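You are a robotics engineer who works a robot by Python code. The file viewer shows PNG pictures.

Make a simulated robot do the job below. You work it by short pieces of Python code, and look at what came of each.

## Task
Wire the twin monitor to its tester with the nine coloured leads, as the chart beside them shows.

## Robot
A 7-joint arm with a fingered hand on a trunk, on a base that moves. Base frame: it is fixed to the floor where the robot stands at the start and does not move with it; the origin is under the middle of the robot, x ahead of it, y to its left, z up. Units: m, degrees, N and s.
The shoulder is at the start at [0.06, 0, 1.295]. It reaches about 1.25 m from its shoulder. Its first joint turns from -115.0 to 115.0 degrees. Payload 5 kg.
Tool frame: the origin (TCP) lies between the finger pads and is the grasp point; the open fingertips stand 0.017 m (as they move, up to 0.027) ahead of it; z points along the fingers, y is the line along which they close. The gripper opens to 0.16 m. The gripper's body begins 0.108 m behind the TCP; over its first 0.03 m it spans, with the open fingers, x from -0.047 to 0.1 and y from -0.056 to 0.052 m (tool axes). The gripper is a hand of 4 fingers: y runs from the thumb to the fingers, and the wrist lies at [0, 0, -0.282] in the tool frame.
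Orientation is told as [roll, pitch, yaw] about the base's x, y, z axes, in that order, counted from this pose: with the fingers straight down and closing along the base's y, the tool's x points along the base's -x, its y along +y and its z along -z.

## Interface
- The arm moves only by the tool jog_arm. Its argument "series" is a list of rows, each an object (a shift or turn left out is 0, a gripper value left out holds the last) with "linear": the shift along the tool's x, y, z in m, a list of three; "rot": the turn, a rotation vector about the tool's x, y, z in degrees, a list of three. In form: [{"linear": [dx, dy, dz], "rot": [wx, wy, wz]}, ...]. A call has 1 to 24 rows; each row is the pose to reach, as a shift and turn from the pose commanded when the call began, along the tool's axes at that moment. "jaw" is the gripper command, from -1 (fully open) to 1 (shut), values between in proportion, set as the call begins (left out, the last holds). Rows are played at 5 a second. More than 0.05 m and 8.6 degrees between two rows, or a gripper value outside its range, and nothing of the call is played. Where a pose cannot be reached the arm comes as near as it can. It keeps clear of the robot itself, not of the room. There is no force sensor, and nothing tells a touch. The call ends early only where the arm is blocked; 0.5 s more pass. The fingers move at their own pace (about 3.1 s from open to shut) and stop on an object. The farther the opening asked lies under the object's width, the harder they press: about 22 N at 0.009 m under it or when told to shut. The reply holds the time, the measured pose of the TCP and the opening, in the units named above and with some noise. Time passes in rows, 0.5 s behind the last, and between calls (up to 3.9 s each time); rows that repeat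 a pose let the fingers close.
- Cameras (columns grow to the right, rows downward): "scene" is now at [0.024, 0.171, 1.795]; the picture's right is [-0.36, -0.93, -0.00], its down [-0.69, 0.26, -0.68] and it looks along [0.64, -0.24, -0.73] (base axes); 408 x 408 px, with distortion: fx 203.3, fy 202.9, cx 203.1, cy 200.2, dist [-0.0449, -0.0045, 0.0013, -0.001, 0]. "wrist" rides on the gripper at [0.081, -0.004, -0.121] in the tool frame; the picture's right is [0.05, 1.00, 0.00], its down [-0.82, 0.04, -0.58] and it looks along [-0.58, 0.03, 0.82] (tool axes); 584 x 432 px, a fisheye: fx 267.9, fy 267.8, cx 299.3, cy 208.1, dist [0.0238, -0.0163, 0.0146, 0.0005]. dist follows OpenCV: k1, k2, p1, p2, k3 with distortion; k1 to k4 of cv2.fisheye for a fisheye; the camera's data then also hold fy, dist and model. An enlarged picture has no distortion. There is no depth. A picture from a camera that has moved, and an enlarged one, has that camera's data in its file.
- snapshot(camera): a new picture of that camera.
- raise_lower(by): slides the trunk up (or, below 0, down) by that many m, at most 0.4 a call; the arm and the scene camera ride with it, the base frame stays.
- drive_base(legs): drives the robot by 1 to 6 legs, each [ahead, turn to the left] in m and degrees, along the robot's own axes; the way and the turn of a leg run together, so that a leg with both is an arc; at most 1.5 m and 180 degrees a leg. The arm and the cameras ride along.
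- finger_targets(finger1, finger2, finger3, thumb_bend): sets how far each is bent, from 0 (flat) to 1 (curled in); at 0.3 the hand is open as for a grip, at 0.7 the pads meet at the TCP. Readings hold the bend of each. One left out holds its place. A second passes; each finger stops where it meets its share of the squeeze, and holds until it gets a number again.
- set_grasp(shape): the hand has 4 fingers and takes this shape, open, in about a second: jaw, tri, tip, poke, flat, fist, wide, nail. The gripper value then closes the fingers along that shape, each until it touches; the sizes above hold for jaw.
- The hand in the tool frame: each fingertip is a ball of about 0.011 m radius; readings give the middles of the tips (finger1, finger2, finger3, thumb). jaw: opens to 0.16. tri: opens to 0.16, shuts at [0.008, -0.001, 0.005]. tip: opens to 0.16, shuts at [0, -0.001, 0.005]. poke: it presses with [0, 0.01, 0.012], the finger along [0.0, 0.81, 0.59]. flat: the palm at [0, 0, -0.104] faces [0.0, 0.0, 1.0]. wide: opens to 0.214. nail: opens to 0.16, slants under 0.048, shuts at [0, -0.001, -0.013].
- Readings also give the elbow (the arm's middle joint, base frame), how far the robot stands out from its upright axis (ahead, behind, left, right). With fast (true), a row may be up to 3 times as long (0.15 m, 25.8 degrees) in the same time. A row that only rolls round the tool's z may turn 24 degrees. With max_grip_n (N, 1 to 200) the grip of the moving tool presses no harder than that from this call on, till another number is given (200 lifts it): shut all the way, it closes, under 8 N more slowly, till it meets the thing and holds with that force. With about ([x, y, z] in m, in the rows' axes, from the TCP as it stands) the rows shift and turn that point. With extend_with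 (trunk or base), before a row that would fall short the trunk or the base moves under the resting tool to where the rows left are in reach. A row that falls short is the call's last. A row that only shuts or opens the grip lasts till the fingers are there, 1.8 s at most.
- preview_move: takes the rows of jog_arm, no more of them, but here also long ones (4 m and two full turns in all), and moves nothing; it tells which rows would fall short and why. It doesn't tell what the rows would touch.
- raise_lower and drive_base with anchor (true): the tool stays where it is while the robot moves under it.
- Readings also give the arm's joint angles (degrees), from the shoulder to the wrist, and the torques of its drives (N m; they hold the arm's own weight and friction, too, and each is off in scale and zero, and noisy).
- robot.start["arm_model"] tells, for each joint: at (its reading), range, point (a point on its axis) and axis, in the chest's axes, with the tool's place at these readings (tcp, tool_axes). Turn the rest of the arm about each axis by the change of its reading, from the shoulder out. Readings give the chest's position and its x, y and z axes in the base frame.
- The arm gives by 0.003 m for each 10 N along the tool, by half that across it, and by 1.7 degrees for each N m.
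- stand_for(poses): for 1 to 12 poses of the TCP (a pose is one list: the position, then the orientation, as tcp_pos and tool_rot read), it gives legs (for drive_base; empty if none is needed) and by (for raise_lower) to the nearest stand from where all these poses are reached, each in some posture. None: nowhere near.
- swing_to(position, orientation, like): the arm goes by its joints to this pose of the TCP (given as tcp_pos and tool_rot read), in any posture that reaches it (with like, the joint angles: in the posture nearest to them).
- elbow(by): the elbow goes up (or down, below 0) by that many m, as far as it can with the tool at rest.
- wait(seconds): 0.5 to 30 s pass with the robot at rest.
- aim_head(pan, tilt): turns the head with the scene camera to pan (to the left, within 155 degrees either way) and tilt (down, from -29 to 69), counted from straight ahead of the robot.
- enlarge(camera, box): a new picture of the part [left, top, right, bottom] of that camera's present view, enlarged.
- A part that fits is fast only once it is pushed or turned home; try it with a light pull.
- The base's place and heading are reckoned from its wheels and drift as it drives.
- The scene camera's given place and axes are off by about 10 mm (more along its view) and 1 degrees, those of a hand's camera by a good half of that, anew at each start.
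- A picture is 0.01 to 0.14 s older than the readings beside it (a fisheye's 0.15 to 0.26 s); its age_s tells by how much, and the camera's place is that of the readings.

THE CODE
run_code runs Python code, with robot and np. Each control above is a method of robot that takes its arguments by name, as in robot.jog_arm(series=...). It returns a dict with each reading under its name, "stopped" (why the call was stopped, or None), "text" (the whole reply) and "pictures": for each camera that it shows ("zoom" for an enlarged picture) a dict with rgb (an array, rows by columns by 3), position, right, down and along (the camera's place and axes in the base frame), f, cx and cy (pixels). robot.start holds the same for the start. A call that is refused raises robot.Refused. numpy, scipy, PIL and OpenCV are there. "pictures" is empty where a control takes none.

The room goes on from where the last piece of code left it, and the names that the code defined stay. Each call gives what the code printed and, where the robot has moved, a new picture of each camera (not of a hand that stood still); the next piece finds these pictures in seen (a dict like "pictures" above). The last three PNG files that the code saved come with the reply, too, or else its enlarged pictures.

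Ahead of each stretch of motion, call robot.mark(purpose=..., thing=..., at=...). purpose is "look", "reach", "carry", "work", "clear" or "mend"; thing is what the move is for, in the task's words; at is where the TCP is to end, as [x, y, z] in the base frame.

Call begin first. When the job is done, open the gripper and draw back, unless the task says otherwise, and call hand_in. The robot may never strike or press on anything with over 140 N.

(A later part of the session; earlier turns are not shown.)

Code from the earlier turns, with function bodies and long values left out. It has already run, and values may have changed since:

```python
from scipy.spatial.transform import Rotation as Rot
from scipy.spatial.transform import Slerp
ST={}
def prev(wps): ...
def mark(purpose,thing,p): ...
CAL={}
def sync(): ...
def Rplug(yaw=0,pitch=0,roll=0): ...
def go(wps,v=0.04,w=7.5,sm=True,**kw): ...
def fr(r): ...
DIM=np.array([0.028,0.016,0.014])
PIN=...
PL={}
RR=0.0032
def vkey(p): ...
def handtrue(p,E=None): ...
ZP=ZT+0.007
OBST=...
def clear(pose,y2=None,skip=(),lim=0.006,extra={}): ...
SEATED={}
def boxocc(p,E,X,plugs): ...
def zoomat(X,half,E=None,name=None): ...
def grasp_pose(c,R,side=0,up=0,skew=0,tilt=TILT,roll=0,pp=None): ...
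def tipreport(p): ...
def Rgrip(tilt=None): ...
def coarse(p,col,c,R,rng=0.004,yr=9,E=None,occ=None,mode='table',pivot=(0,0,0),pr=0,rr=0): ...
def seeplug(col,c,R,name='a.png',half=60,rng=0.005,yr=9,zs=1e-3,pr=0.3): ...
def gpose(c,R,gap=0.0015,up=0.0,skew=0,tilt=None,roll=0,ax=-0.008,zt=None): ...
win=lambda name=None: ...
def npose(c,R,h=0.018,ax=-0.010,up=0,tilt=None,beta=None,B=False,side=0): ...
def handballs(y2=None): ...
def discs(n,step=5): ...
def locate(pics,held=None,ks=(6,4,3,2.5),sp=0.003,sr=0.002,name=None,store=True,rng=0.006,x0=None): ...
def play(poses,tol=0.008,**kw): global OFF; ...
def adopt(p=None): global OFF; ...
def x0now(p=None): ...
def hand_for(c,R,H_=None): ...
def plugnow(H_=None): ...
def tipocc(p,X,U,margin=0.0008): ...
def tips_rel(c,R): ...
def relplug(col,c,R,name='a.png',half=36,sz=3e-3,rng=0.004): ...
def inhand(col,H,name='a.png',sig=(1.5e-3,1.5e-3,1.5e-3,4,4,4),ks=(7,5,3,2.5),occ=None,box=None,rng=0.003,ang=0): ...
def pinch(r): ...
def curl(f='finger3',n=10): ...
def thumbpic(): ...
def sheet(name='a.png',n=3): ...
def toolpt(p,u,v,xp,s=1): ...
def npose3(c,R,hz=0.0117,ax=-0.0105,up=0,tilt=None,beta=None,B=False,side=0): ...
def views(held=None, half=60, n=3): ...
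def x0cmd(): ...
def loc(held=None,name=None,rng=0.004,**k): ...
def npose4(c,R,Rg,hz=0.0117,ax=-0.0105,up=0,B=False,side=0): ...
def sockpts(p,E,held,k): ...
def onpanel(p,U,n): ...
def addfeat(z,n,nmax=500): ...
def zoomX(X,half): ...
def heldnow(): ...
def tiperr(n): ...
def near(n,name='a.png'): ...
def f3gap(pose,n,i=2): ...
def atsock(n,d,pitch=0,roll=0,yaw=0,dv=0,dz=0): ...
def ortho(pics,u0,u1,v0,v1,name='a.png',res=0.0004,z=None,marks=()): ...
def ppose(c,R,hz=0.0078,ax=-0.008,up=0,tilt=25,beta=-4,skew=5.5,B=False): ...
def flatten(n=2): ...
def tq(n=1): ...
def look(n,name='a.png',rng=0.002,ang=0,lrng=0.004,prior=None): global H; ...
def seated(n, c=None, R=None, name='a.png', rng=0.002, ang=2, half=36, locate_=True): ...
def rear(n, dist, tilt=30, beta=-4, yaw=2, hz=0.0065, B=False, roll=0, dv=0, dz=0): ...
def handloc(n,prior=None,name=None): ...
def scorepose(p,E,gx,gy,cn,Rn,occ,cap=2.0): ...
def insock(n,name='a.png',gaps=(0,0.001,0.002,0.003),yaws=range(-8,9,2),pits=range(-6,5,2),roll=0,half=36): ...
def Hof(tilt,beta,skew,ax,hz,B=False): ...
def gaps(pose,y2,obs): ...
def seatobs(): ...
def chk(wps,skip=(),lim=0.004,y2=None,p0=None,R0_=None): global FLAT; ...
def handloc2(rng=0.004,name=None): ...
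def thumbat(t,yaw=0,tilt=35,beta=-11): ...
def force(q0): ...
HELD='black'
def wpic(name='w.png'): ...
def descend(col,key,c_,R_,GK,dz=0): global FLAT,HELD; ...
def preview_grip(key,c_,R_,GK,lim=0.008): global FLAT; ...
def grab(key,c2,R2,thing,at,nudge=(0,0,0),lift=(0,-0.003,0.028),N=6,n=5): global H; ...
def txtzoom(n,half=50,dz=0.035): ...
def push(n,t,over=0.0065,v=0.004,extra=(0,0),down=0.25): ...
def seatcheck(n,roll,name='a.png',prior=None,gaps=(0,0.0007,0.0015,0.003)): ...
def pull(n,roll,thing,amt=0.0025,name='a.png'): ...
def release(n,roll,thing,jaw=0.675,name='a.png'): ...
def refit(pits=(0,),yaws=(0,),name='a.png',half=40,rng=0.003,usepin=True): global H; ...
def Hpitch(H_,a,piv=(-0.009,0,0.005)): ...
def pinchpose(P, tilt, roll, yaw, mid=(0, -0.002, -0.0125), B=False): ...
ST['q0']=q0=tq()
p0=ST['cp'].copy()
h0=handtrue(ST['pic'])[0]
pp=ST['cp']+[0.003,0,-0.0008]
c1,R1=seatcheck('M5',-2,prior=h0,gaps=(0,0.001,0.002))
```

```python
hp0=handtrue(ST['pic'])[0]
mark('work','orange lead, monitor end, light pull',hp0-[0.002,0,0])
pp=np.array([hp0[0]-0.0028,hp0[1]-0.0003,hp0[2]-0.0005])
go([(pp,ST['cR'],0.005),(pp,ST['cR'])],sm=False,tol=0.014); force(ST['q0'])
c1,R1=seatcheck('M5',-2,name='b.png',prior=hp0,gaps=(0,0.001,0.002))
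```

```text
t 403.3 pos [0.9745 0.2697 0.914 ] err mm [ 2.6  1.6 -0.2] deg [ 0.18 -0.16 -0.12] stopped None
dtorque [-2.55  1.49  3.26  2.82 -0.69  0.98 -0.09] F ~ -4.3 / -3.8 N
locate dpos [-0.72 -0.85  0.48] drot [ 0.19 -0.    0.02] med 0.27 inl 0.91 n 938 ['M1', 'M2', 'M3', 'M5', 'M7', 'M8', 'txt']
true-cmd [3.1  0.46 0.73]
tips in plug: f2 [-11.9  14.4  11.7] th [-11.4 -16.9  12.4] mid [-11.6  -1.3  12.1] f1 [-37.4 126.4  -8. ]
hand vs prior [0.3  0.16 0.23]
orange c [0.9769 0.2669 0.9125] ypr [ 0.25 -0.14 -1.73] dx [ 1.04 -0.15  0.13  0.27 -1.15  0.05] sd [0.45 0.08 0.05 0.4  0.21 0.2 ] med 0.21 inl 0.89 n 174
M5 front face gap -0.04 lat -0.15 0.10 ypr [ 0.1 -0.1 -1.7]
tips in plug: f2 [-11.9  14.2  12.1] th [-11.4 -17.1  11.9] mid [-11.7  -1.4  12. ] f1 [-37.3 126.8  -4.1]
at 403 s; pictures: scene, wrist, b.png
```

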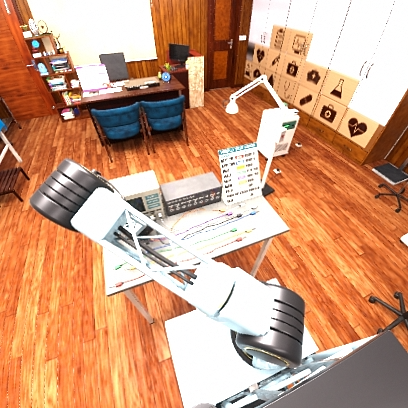

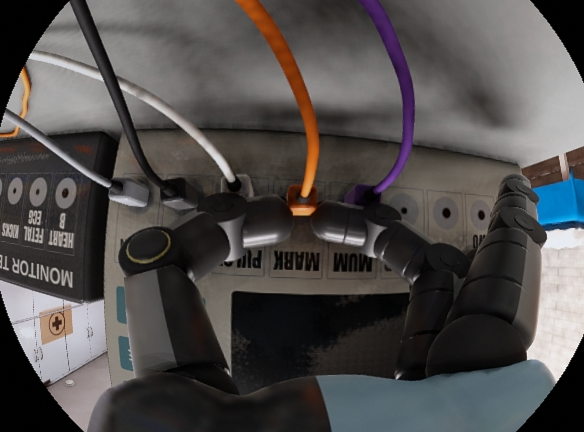

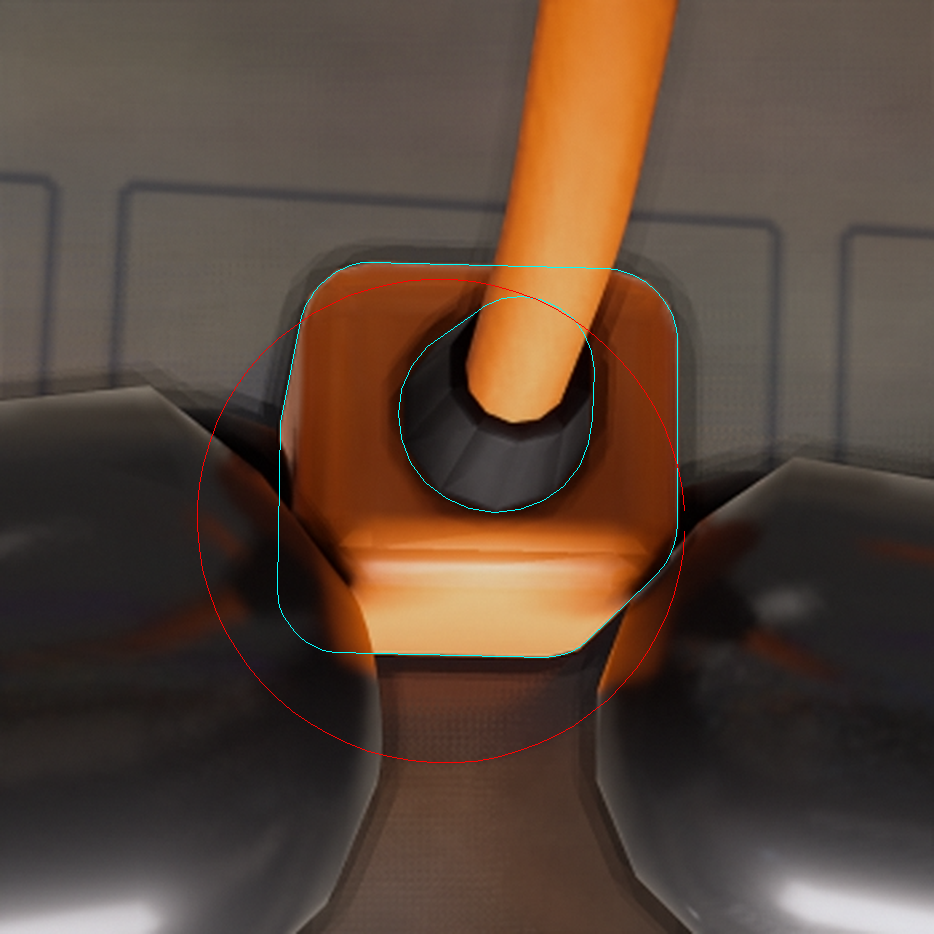

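```python
hp0=handtrue(ST['pic'])[0]; pn=hp0+[-0.001,-0.0003,0.001]
mark('clear','orange lead, monitor end',pn+[-0.01,0,0.02])
go([(pn,ST['cR'])]*3,sm=False,jaw=0.81); fr(ST['r'])
c1,R1=seatcheck('M5',-2,prior=hp0,gaps=(0,0.0007,0.0015)); SEATED['M5']=(c1,R1)
def seatobs():
    o={}
    for n,(c_,R_) in SEATED.items():
        o[n]=(c_,R_,DIM/2,RR); o[n+'tail']=(c_-R_[:,0]*0.026,R_,np.array([0.012,0.003,0.003]),0.0029)
    for k,(c_,R_) in PL.items():
        L,D=PIN[k[:-1]]; o[k+'pin']=(c_+R_[:,0]*(0.014+L/2),R_,np.array([L/2,D/2,min(D/2,0.0032)]),min(D/2,0.0032)*0.95); o[k+'rel']=(c_-R_[:,0]*0.019,R_,np.array([0.005,0.003,0.003]),0.0029)
    return o
FLAT=True
ob={k:v for k,v in seatobs().items() if k[:2] in('M4','M5') and k[-1]!='l'}|{k:OBST[k] for k in ('monitor','table')}
for tilt,beta,hz in ((36,-5,0.008),(42,-7,0.0085),(45,-8,0.0085)):
    g=ppose(*PL['greenL'],hz=hz,ax=-0.0115,tilt=tilt,beta=beta,skew=0)
    print(tilt,beta,clear(g,0.0235,skip=('greenL','greenLpin','greenLrel'),lim=0.008,extra=seatobs()))
    for roll in (-14,-18,-22):
        print('    ',roll,gaps(hand_for(*atsock('M3',-0.014,roll=roll,yaw=1),H_=Hof(tilt-3,beta,-1.5,-0.0115,hz+0.0015)),0.0145,ob))
FLAT=None
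```

```text
t 404.4 pos [0.9747 0.27   0.9145] err mm [ 0.6  1.7 -1.4] deg [ 0.16 -0.12 -0.01] stopped None
t 404.4 [0.0, 0.73, 0.0, 0.56] [[29.1, 125.9, -16.4], [0.5, 15.2, -13.3], [-30.7, 126.1, -16.3], [-0.3, -21.1, -15.4]] 0.0146
locate dpos [-0.96 -0.22  0.79] drot [ 0.13  0.01 -0.05] med 0.30 inl 0.90 n 960 ['M1', 'M2', 'M3', 'M5', 'M7', 'M8', 'txt']
true-cmd [ 0.94  1.05 -0.24]
tips in plug: f2 [-12.5  17.2  11.9] th [-12.3 -19.1  14. ] mid [-12.4  -0.9  13. ] f1 [-37.6 127.1  -7.4]
hand vs prior [-0.06  0.75  0.76]
orange c [0.9768 0.2668 0.9125] ypr [ 0.21 -0.09 -1.8 ] dx [ 0.61 -0.18  0.09  0.2  -0.09  0.04] sd [0.32 0.04 0.04 0.3  0.15 0.13] med 0.19 inl 0.96 n 243
M5 front face gap 0.09 lat -0.18 0.08 ypr [ 0.  -0.1 -1.8]
tips in plug: f2 [-12.3  17.   12.4] th [-12.2 -19.3  13.4] mid [-12.3  -1.1  12.9] f1 [-37.4 127.5  -3.4]
36 -5 ['table-f1.0 -2.7', 'yellowLpin-f2.0 3.9']
     -14 M4 th.0   3.3 | M5 th.1  23.9 | monitor f3.0  -3.3 | table f1.0  13.8
     -18 M4 th.0   5.3 | M5 th.1  26.7 | monitor f3.0  -3.3 | table f1.0   5.2
     -22 M4 th.0   7.1 | M5 th.1  29.6 | monitor f3.0  -3.3 | table f1.0  -3.2
42 -7 ['table-f1.0 -2.5', 'blueL-cam 5.5', 'yellowLpin-f2.0 3.9']
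     -14 M4 th.0   2.6 | M5 th.1  22.9 | monitor f3.0   2.5 | table f1.0  14.4
     -18 M4 th.0   4.7 | M5 th.1  25.7 | monitor f3.0   2.5 | table f1.0   5.9
     -22 M4 th.0   6.6 | M5 th.1  28.5 | monitor f3.0   2.5 | table f1.0  -2.5
45 -8 ['table-f1.0 -2.8', 'blueL-cam -1.7', 'blueLpin-cam 4.0', 'yellowLpin-f2.0 3.6']
     -14 M4 th.0   2.1 | M5 th.1  22.2 | monitor f3.0   5.7 | table f1.0  14.4
     -18 M4 th.0   4.1 | M5 th.1  25.0 | monitor f3.0   5.7 | table f1.0   5.8
     -22 M4 th.0   6.1 | M5 th.1  27.8 | monitor f3.0   5.7 | table f1.0  -2.5
at 404 s; pictures: scene, wrist, a.png
```

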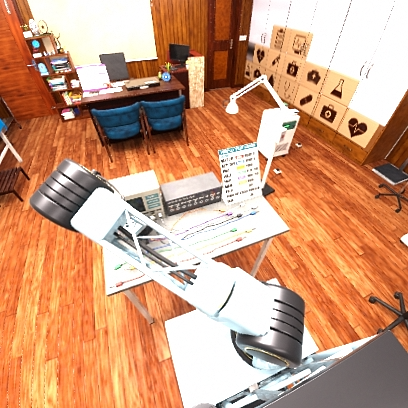

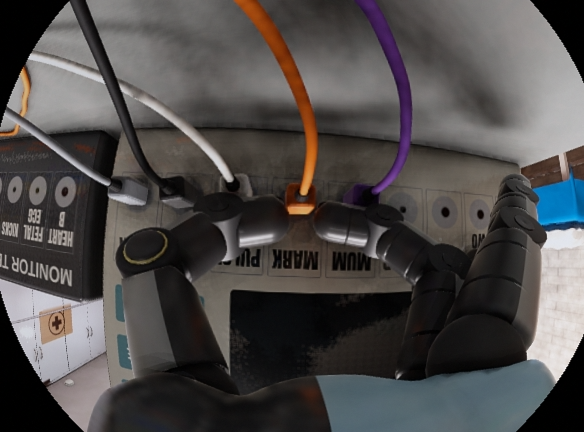

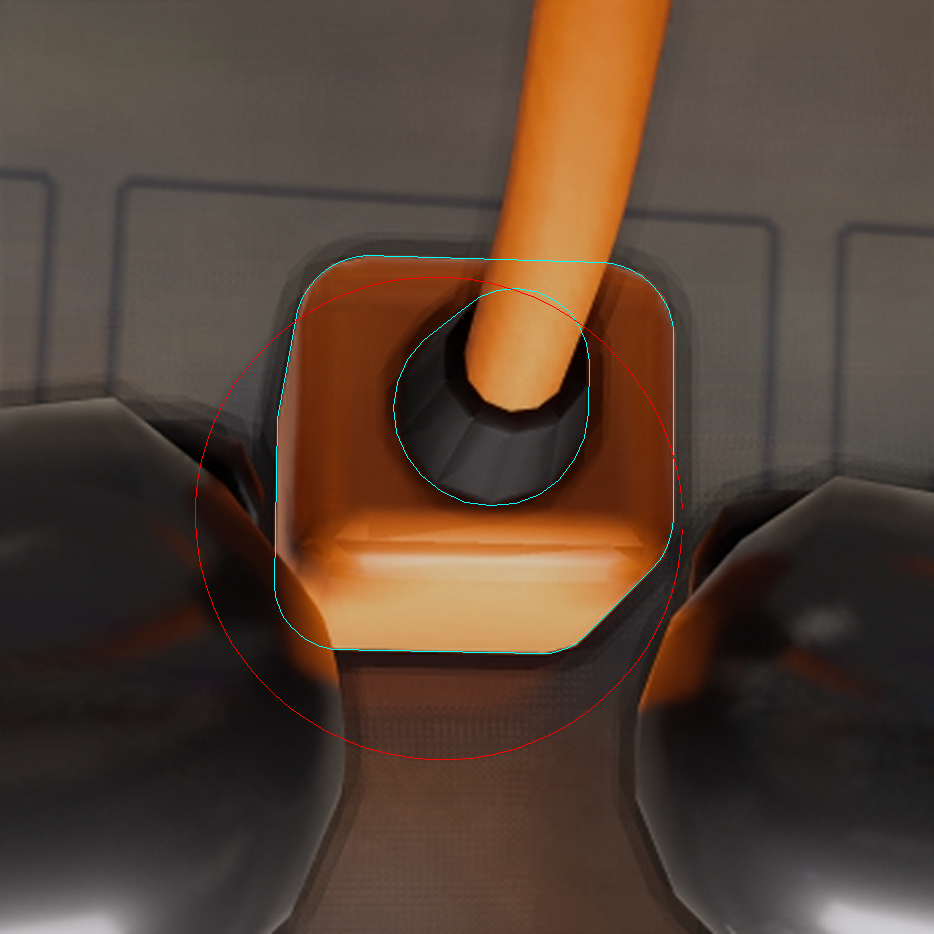

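```python
adopt(); print(OBST['table'], PL['blueL'][0])
GK=dict(hz=0.0075,ax=-0.010,tilt=23,beta=-5.5,skew=0)
gb=ppose(np.array([0.805,0.27,ZP]),Rplug(90),up=0.04,**GK)
go([(ST['cp']+[-0.009,0,0.015],ST['cR'],0.009)],sm=False)
sl=Slerp([0,1],Rot.from_matrix([ST['cR'],gb[1]]))
W=[(np.array([0.91,0.27,0.96]),sl(0.3).as_matrix()),(gb[0]+[0.015,0,0.025],sl(0.9).as_matrix()),gb]
chk(W,lim=0.008,y2=0.0235)
mark('reach','blue lead, monitor end',gb[0]-[0,0,0.04])
go(W+[gb],v=0.04,jaw=0.675)
handloc2(); wpic()
ortho([ST['pic']],0.66,0.95,0.15,0.49,'o.png',z=ZP)
```

```text
(array([ 0.85  , -0.01  ,  0.8108]), array([[1., 0., 0.],
       [0., 1., 0.],
       [0., 0., 1.]]), [0.2, 0.5, 0.05], 0) [0.807  0.267  0.8678]
t 405.3 pos [0.9657 0.2692 0.9294] err mm [-0.3 -0.2 -1.3] deg [-0.19  0.12 -0.06] stopped None
near: {} of 35
t 408.7 pos [0.8025 0.2615 0.903 ] err mm [-0.3 -3.3 -0.9] deg [-0.14  0.1  -0.05] stopped None
locate dpos [3.17 7.22 3.02] drot [ 0.06 -0.01 -0.04] med 1.11 inl 0.52 n 1005 ['M2', 'M3', 'M4', 'M5', 'txt']
true-cmd [3.91 4.29 1.48]
at 409 s; pictures: scene, wrist, w.png, o.png
```

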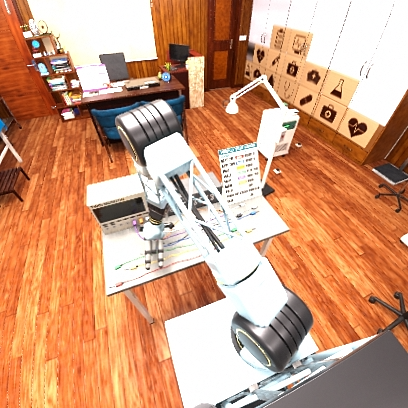

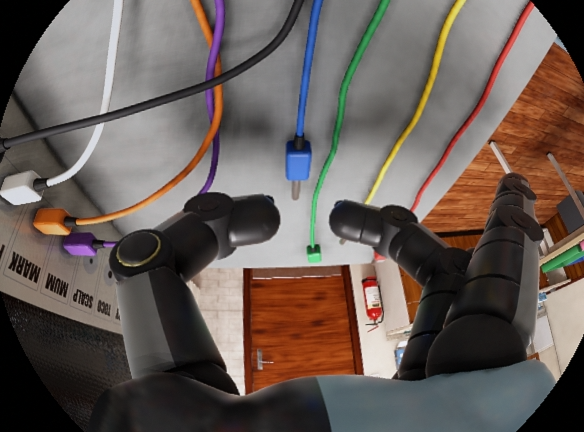

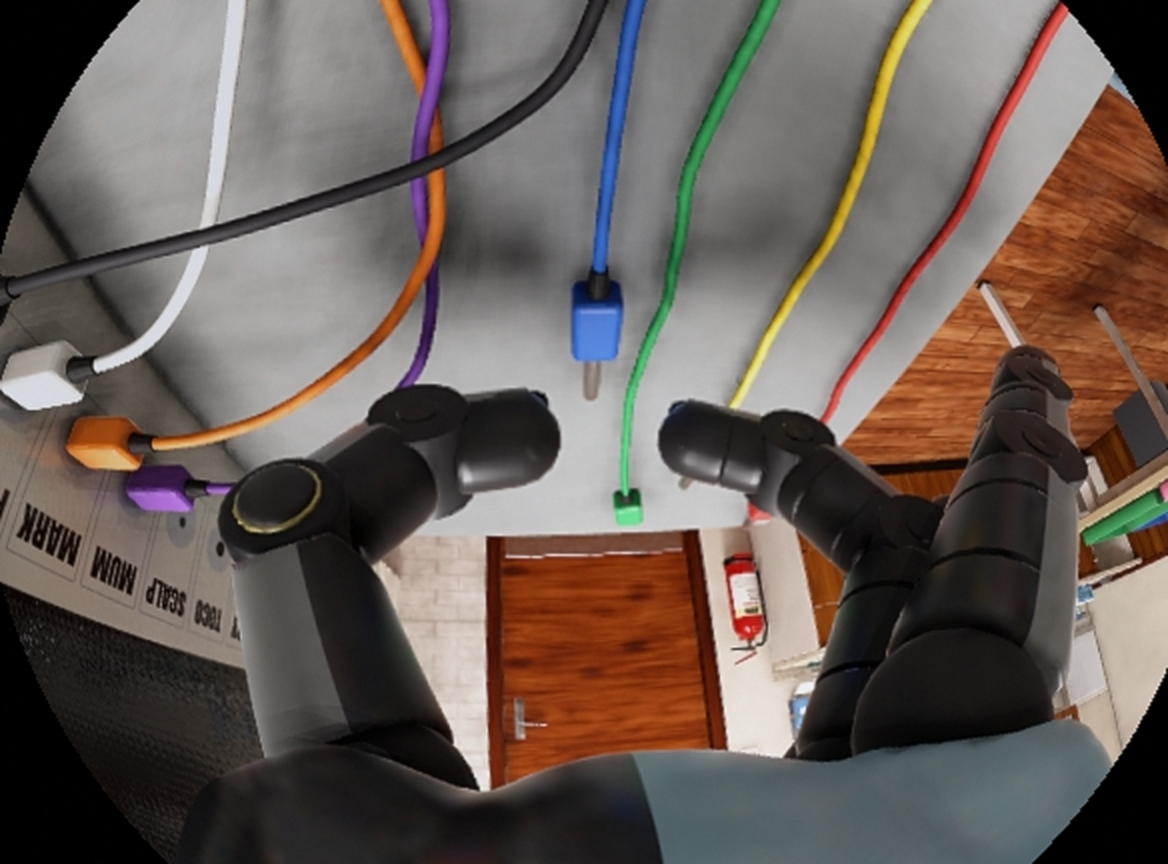

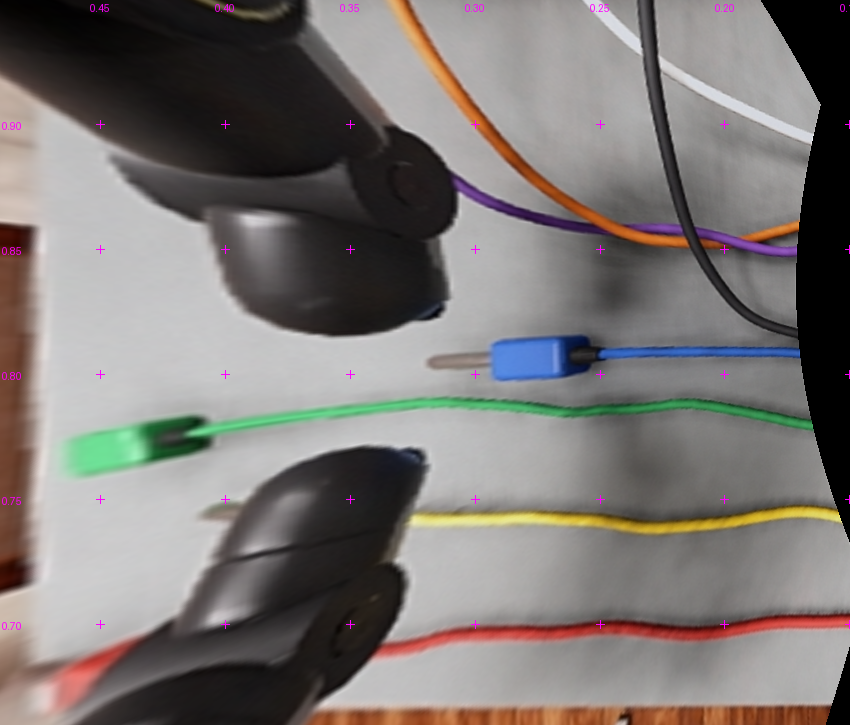

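```python
def trustcmd(): sync(); CAL['dv'][vkey(ST['pic'])]=x0cmd()
trustcmd()
cbl,Rbl=seeplug('blue',np.array([0.803,0.266,ZP]),Rplug(91),name='b.png',zs=3e-3); PL['blueL']=(np.array([cbl[0],cbl[1],ZP]),Rbl)
GK=dict(hz=0.008,ax=-0.010,tilt=23,beta=-5.5,skew=0)
preview_grip('blueL',*PL['blueL'],GK,lim=0.01)
c2,R2,m=descend('blue','blueL',cbl,Rbl,GK); wpic()
```

```text
blue c [0.8031 0.2688 0.8666] ypr [92.93 -0.14  0.16] dx [ 1.35  0.14 -1.2   0.16 -0.14 -1.07] sd [0.37 0.05 0.32 0.27 0.28 0.18] med 0.28 inl 0.92 n 238
['table-th.0 1.4']
t 409.6 pos [0.8028 0.265  0.8628] err mm [ 1.7  1.4 -0.4] deg [ 0.07 -0.2   0.05] stopped None
blue c [0.8062 0.2675 0.8674] ypr [89.85 -0.07  0.08] dx [-1.68 -0.74  1.08 -0.09  0.06 -3.07] sd [0.45 0.09 0.26 0.48 0.37 0.3 ] med 1.00 inl 0.54 n 406
tips in plug: f2 [-12.1  25.7   5.5] th [ -8.  -24.2   6.3] mid [-10.    0.8   5.9] f1 [-50.4 122.7   6.7]
at 410 s; pictures: scene, wrist, b.png, a.png, w.png
```

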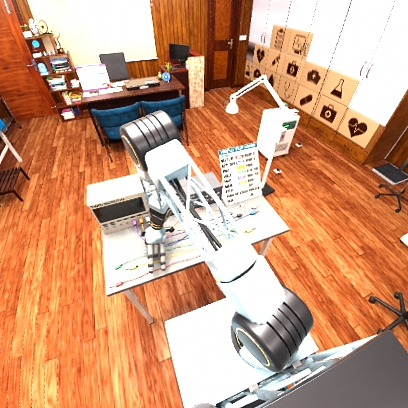

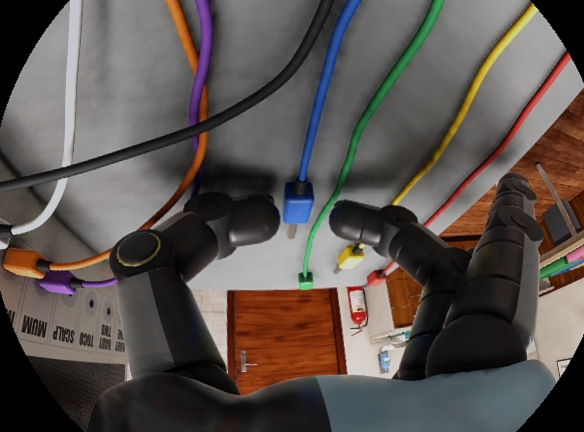

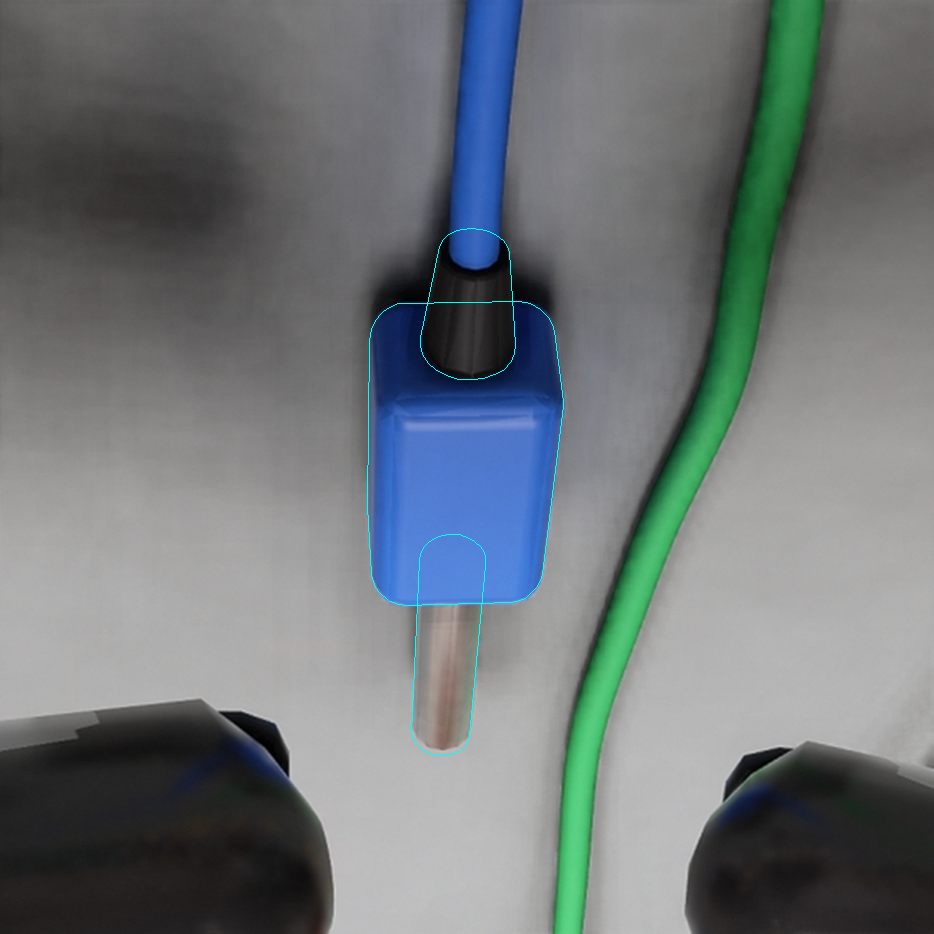

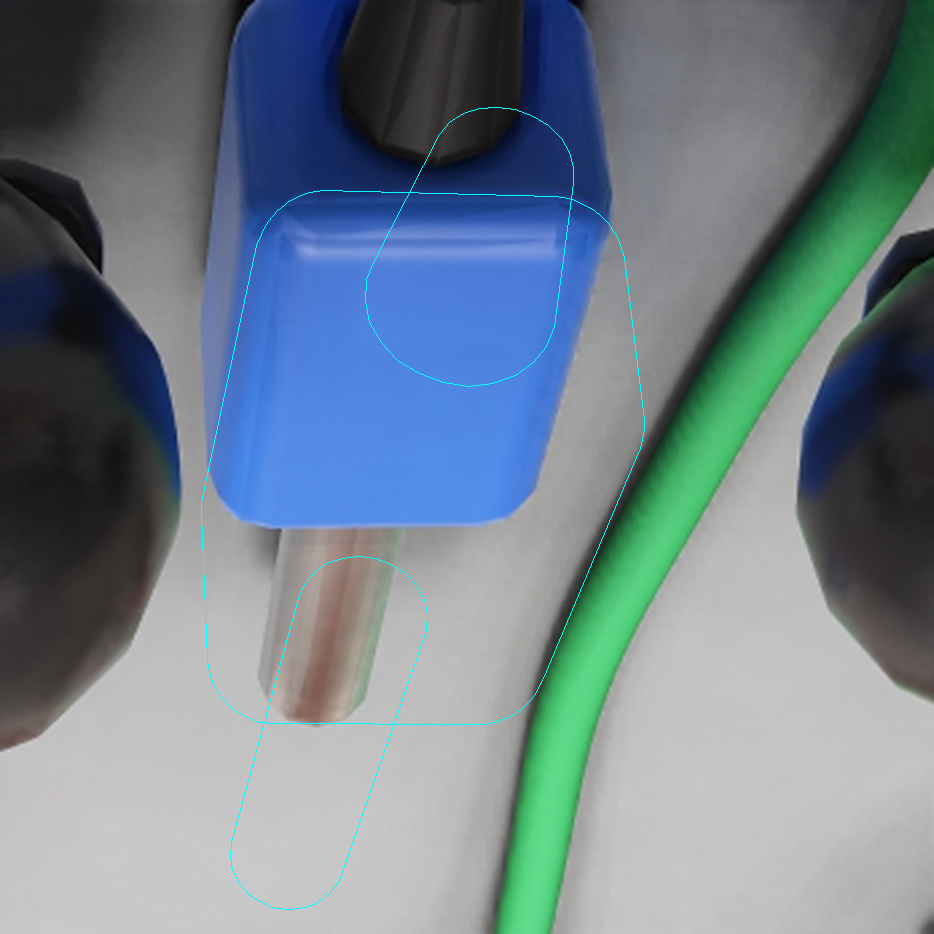

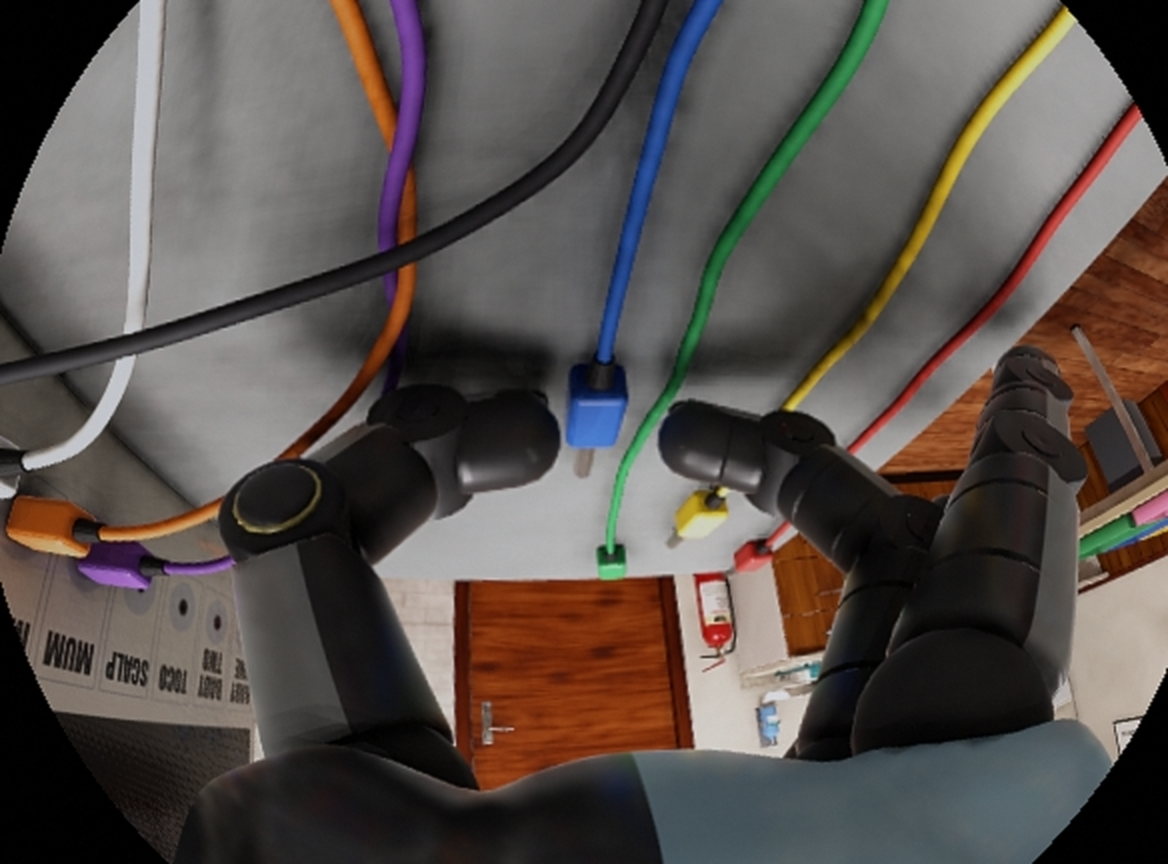

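```python
p=sync(); print(p.get('age_s'), ST['r']['tcp_pos'])
c2,R2=relplug('blue',cbl+[0.001,0,-0.007],Rbl,half=45,sz=5e-3,rng=0.005); q=tips_rel(c2,R2); print(handtrue(ST['pic'])[0],ST['cp'])
```

```text
0.205 [0.8349, 0.1319, 0.8635]
blue c [0.8066 0.2654 0.858 ] ypr [92.5  -0.29 -0.09] dx [-1.98 -0.27  1.33 -0.25 -0.16 -0.43] sd [0.27 0.04 0.18 0.31 0.3  0.13] med 0.31 inl 0.89 n 329
tips in plug: f2 [-8.8 26.5 15. ] th [ -6.9 -23.5  15.7] mid [-7.8  1.5 15.4] f1 [-42.5 125.1  16.7]
[0.8034 0.2619 0.8611] [0.8011 0.2635 0.8632]
at 410 s; pictures: a.png
```

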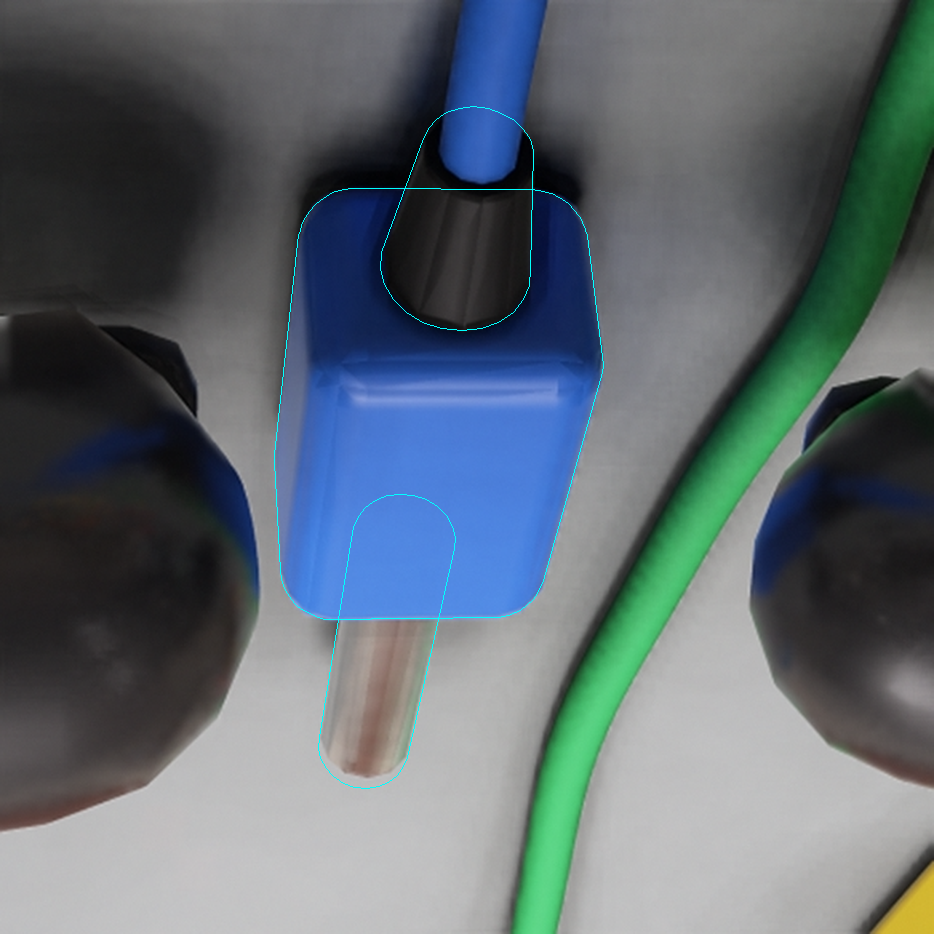

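```python
r=robot.wait(seconds=0.5); ST['r']=r; sync()
c2,R2=relplug('blue',cbl+[0.002,-0.002,-0.004],Rbl,half=45,sz=5e-3,rng=0.006); q=tips_rel(c2,R2); print(handtrue(ST['pic'])[0],ST['cp']); fr(r); print(r['joint torques'])
```

```text
blue c [0.806  0.2652 0.8672] ypr [92.33 -0.32 -0.04] dx [-3.18 -0.36  2.03 -0.2  -0.19 -0.59] sd [0.27 0.04 0.17 0.3  0.28 0.13] med 0.31 inl 0.91 n 328
tips in plug: f2 [-8.3 24.8  8. ] th [ -7.  -24.2   6.2] mid [-7.7  0.3  7.1] f1 [-42.  124.9   8. ]
[0.803  0.2624 0.8621] [0.8011 0.2635 0.8632]
t 410.1 [0.01, 0.69, 0.02, 0.53] [[29.9, 124.2, -15.4], [-0.2, 23.0, -12.0], [-29.9, 125.0, -15.4], [-0.2, -26.0, -14.6]] 0.0262
[-0.05, -38.38, -3.78, -5.24, 0.37, 0.18, 0.26]
at 410 s; pictures: scene, wrist, a.png
```

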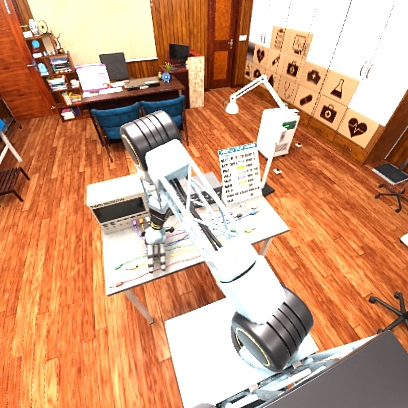

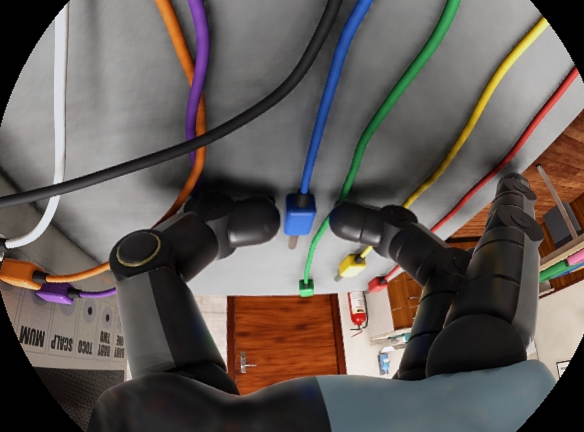

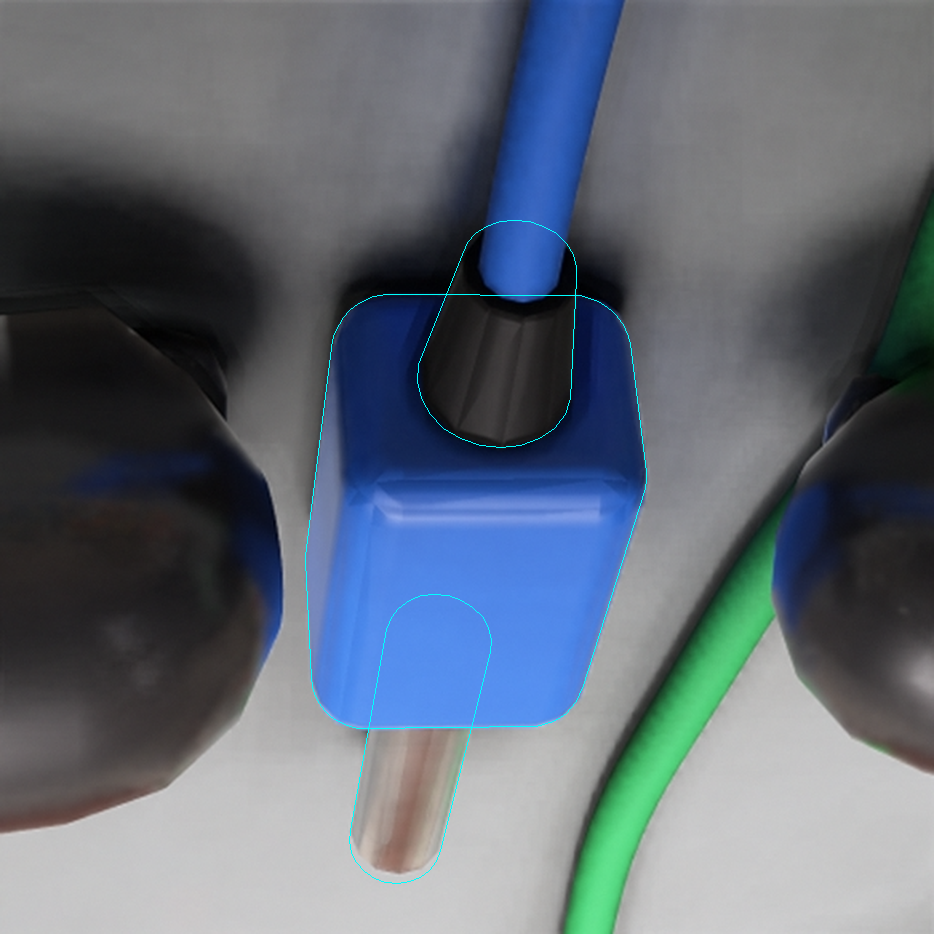

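```python
def descend(col,key,c_,R_,GK,dz=0):
    global HELD,FLAT
    adopt(); g=ppose(c_,R_,**GK); HELD=col; g=(g[0]+[0,0,dz],g[1])
    go([(g[0]+[0,0,0.012],g[1],0.02),(g[0]+[0,0,0.003],g[1],0.012),g,g,g],sm=False)
    sync(); c2,R2=relplug(col,c_,R_,half=36 if PIN[col][0]<0.02 else 45); q=tips_rel(c2,R2); return c2,R2,(q[1]+q[3])/2
grab('blueL',c2,R2,'blue lead, monitor end',atsock('M1',0.02)[0],nudge=(-0.0008,0,0.0007),lift=(-0.002,0.003,0.03))
wpic()
```

```text
t 411.6 pos [0.8028 0.2642 0.8653] err mm [1.6 1.5 1.3] deg [ 0.01  0.03 -0.12] stopped None
t 411.6 [0.06, 0.72, 0.12, 0.57] [[30.6, 119.3, -8.8], [-0.2, 14.4, -11.4], [-30.5, 113.1, -6.8], [-0.1, -20.3, -14.1]] 0.0116
t 412.7 pos [0.8004 0.266  0.8945] err mm [1.2 0.3 0.6] deg [ 0.06 -0.29 -0.16] stopped None
t 412.7 [0.17, 0.72, 0.17, 0.57] [[29.6, 107.9, -2.5], [0.3, 14.6, -10.6], [-30.2, 107.5, -2.0], [-0.1, -20.3, -14.1]] 0.0112
blue c [0.8033 0.267  0.8974] ypr [90.34 -0.55 -0.09] dx [ 0.18  0.24 -0.14 -0.09 -0.34  1.09] sd [0.49 0.11 0.31 0.47 0.45 0.15] med 0.46 inl 0.79 n 244
tips in plug [[-9.4, 15.6, 6.4], [-7.6, -19.4, 6.7]] H [-5.29 -2.2  -2.87] tilt 22.3 change mm [0.29 0.66 0.14] deg [-0.1  -0.33 -1.91]
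at 413 s; pictures: scene, wrist, a.png, w.png
```

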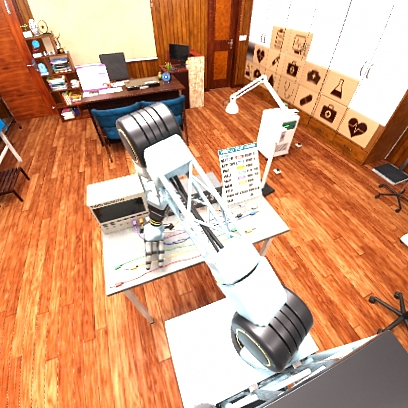

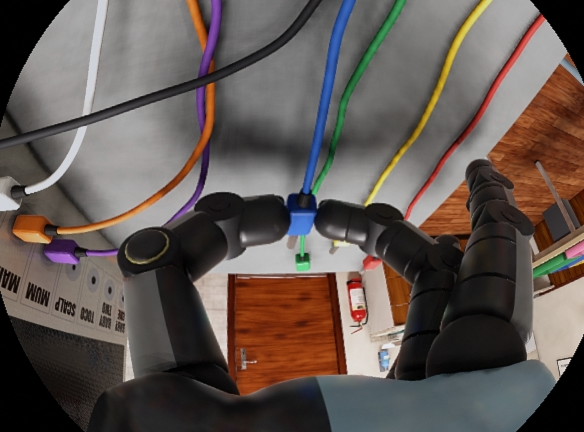

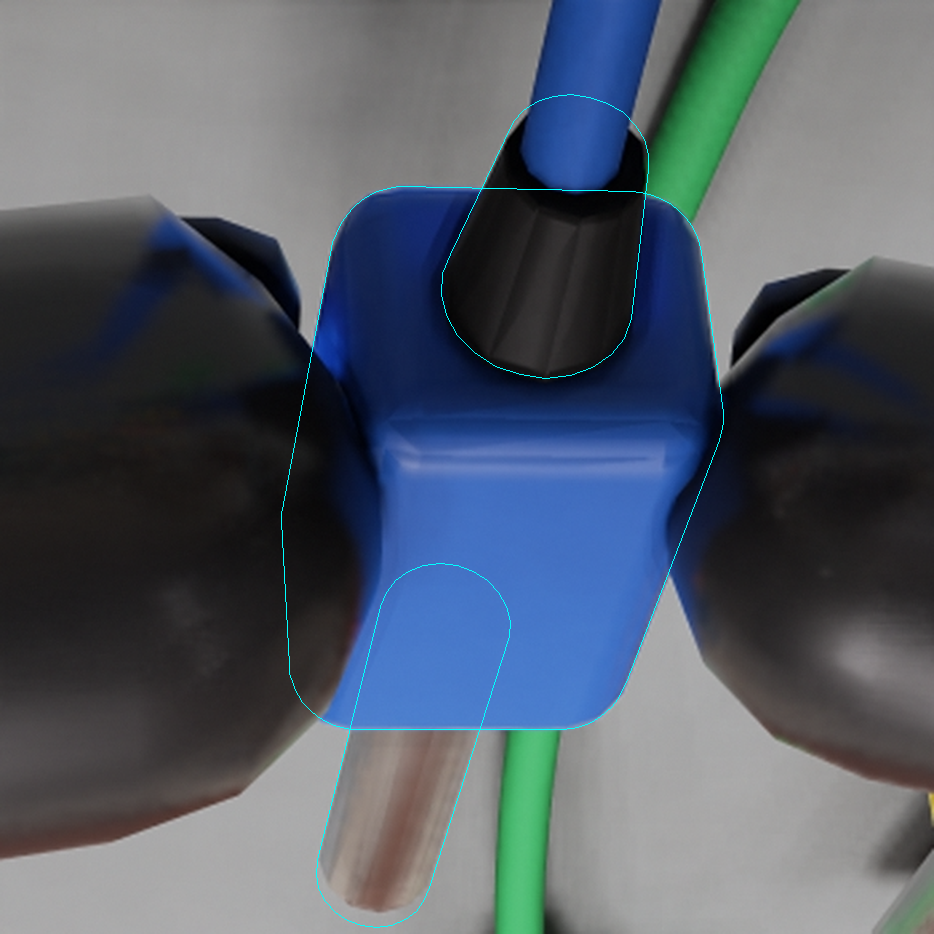

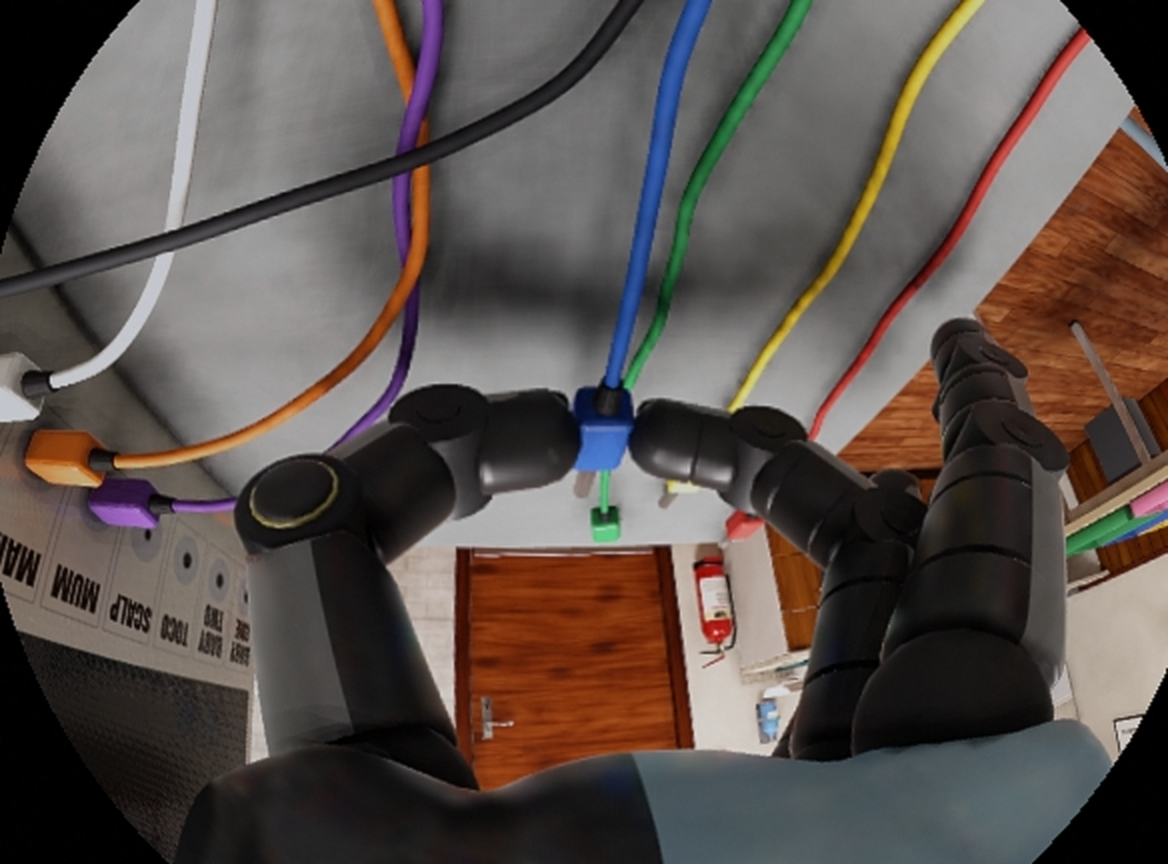

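```python
KW=dict(roll=0,yaw=0,pitch=2)
tgt=hand_for(*atsock('M1',0.02,**KW))
sl=Slerp([0,1],Rot.from_matrix([ST['cR'],tgt[1]]))
W=[(np.array([0.81,0.30,0.925]),sl(0.1).as_matrix()),(np.array([0.86,0.39,0.93]),sl(0.65).as_matrix()),(tgt[0]+[-0.012,0,0.006],tgt[1]),(tgt[0],tgt[1],0.012)]
chk(W,skip=('table',),lim=0.01); print(prev(W)[:40])
FLAT=True; print(clear(hand_for(*atsock('M1',-0.03)),0.0235,lim=0.012,extra=seatobs())); FLAT=None
go(W+[tgt,tgt],v=0.03,jaw=1,max_grip_n=200)
flatten()
t=look('M1',name=None,rng=0); refit(pits=range(-8,5,2),yaws=(-3,0,3),half=48); t=tiperr('M1'); wpic()
```

```text
near: {} of 39
every row is in reach
fingertips at the 
['monitor-th.0 9.0']
t 416.7 pos [0.9233 0.4172 0.9111] err mm [0.9 4.  1.4] deg [-0.07 -0.49  0.34] stopped None
t 418.6 [0.03, 0.73, 0.01, 0.58] [[29.9, 122.0, -11.7], [0.3, 14.6, -10.6], [-30.1, 126.6, -15.3], [-0.1, -18.3, -13.8]] 0.1291
locate dpos [-2.12 -1.16 -1.15] drot [ 0.06 -0.07  0.04] med 0.29 inl 0.97 n 2011 ['M0', 'M1', 'M2', 'txt']
true-cmd [-0.5   0.15 -1.18]
blue c [0.9258 0.4114 0.9128] ypr [ 1.91  1.4  -0.31] dx [-0.2   0.35 -0.06 -0.33 -0.04  1.37] sd [0.55 0.12 0.35 0.43 0.47 0.15] med 0.39 inl 0.77 n 225
tips in plug [[-8.8, 15.4, 6.6], [-7.9, -17.6, 6.6]] H [-5.1  -1.84 -2.85] tilt 22.4 change mm [-0.2   0.35 -0.06] deg [-0.33 -0.04  1.37]
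finger gap 45.5
tip rel. hole mm [-20.73   1.87  -0.73] ypr [ 1.75  1.4  -0.31]
blue c [0.9259 0.4114 0.9127] ypr [ 1.94  1.56 -0.29] dx [ 0.12 -0.02 -0.1   0.02 -1.83  0.03] sd [0.81 0.15 0.47 0.64 0.68 0.24] med 0.36 inl 0.76 n 164
tilt 22.6
tips in plug: f2 [-9.  15.5  6.7] th [ -8.  -17.6   6.7] mid [-8.5 -1.1  6.7] f1 [-42.6 121.7   6.2]
tip rel. hole mm [-20.62   1.87  -0.97] ypr [ 1.78  1.56 -0.29]
at 419 s; pictures: scene, wrist, a.png, w.png
```

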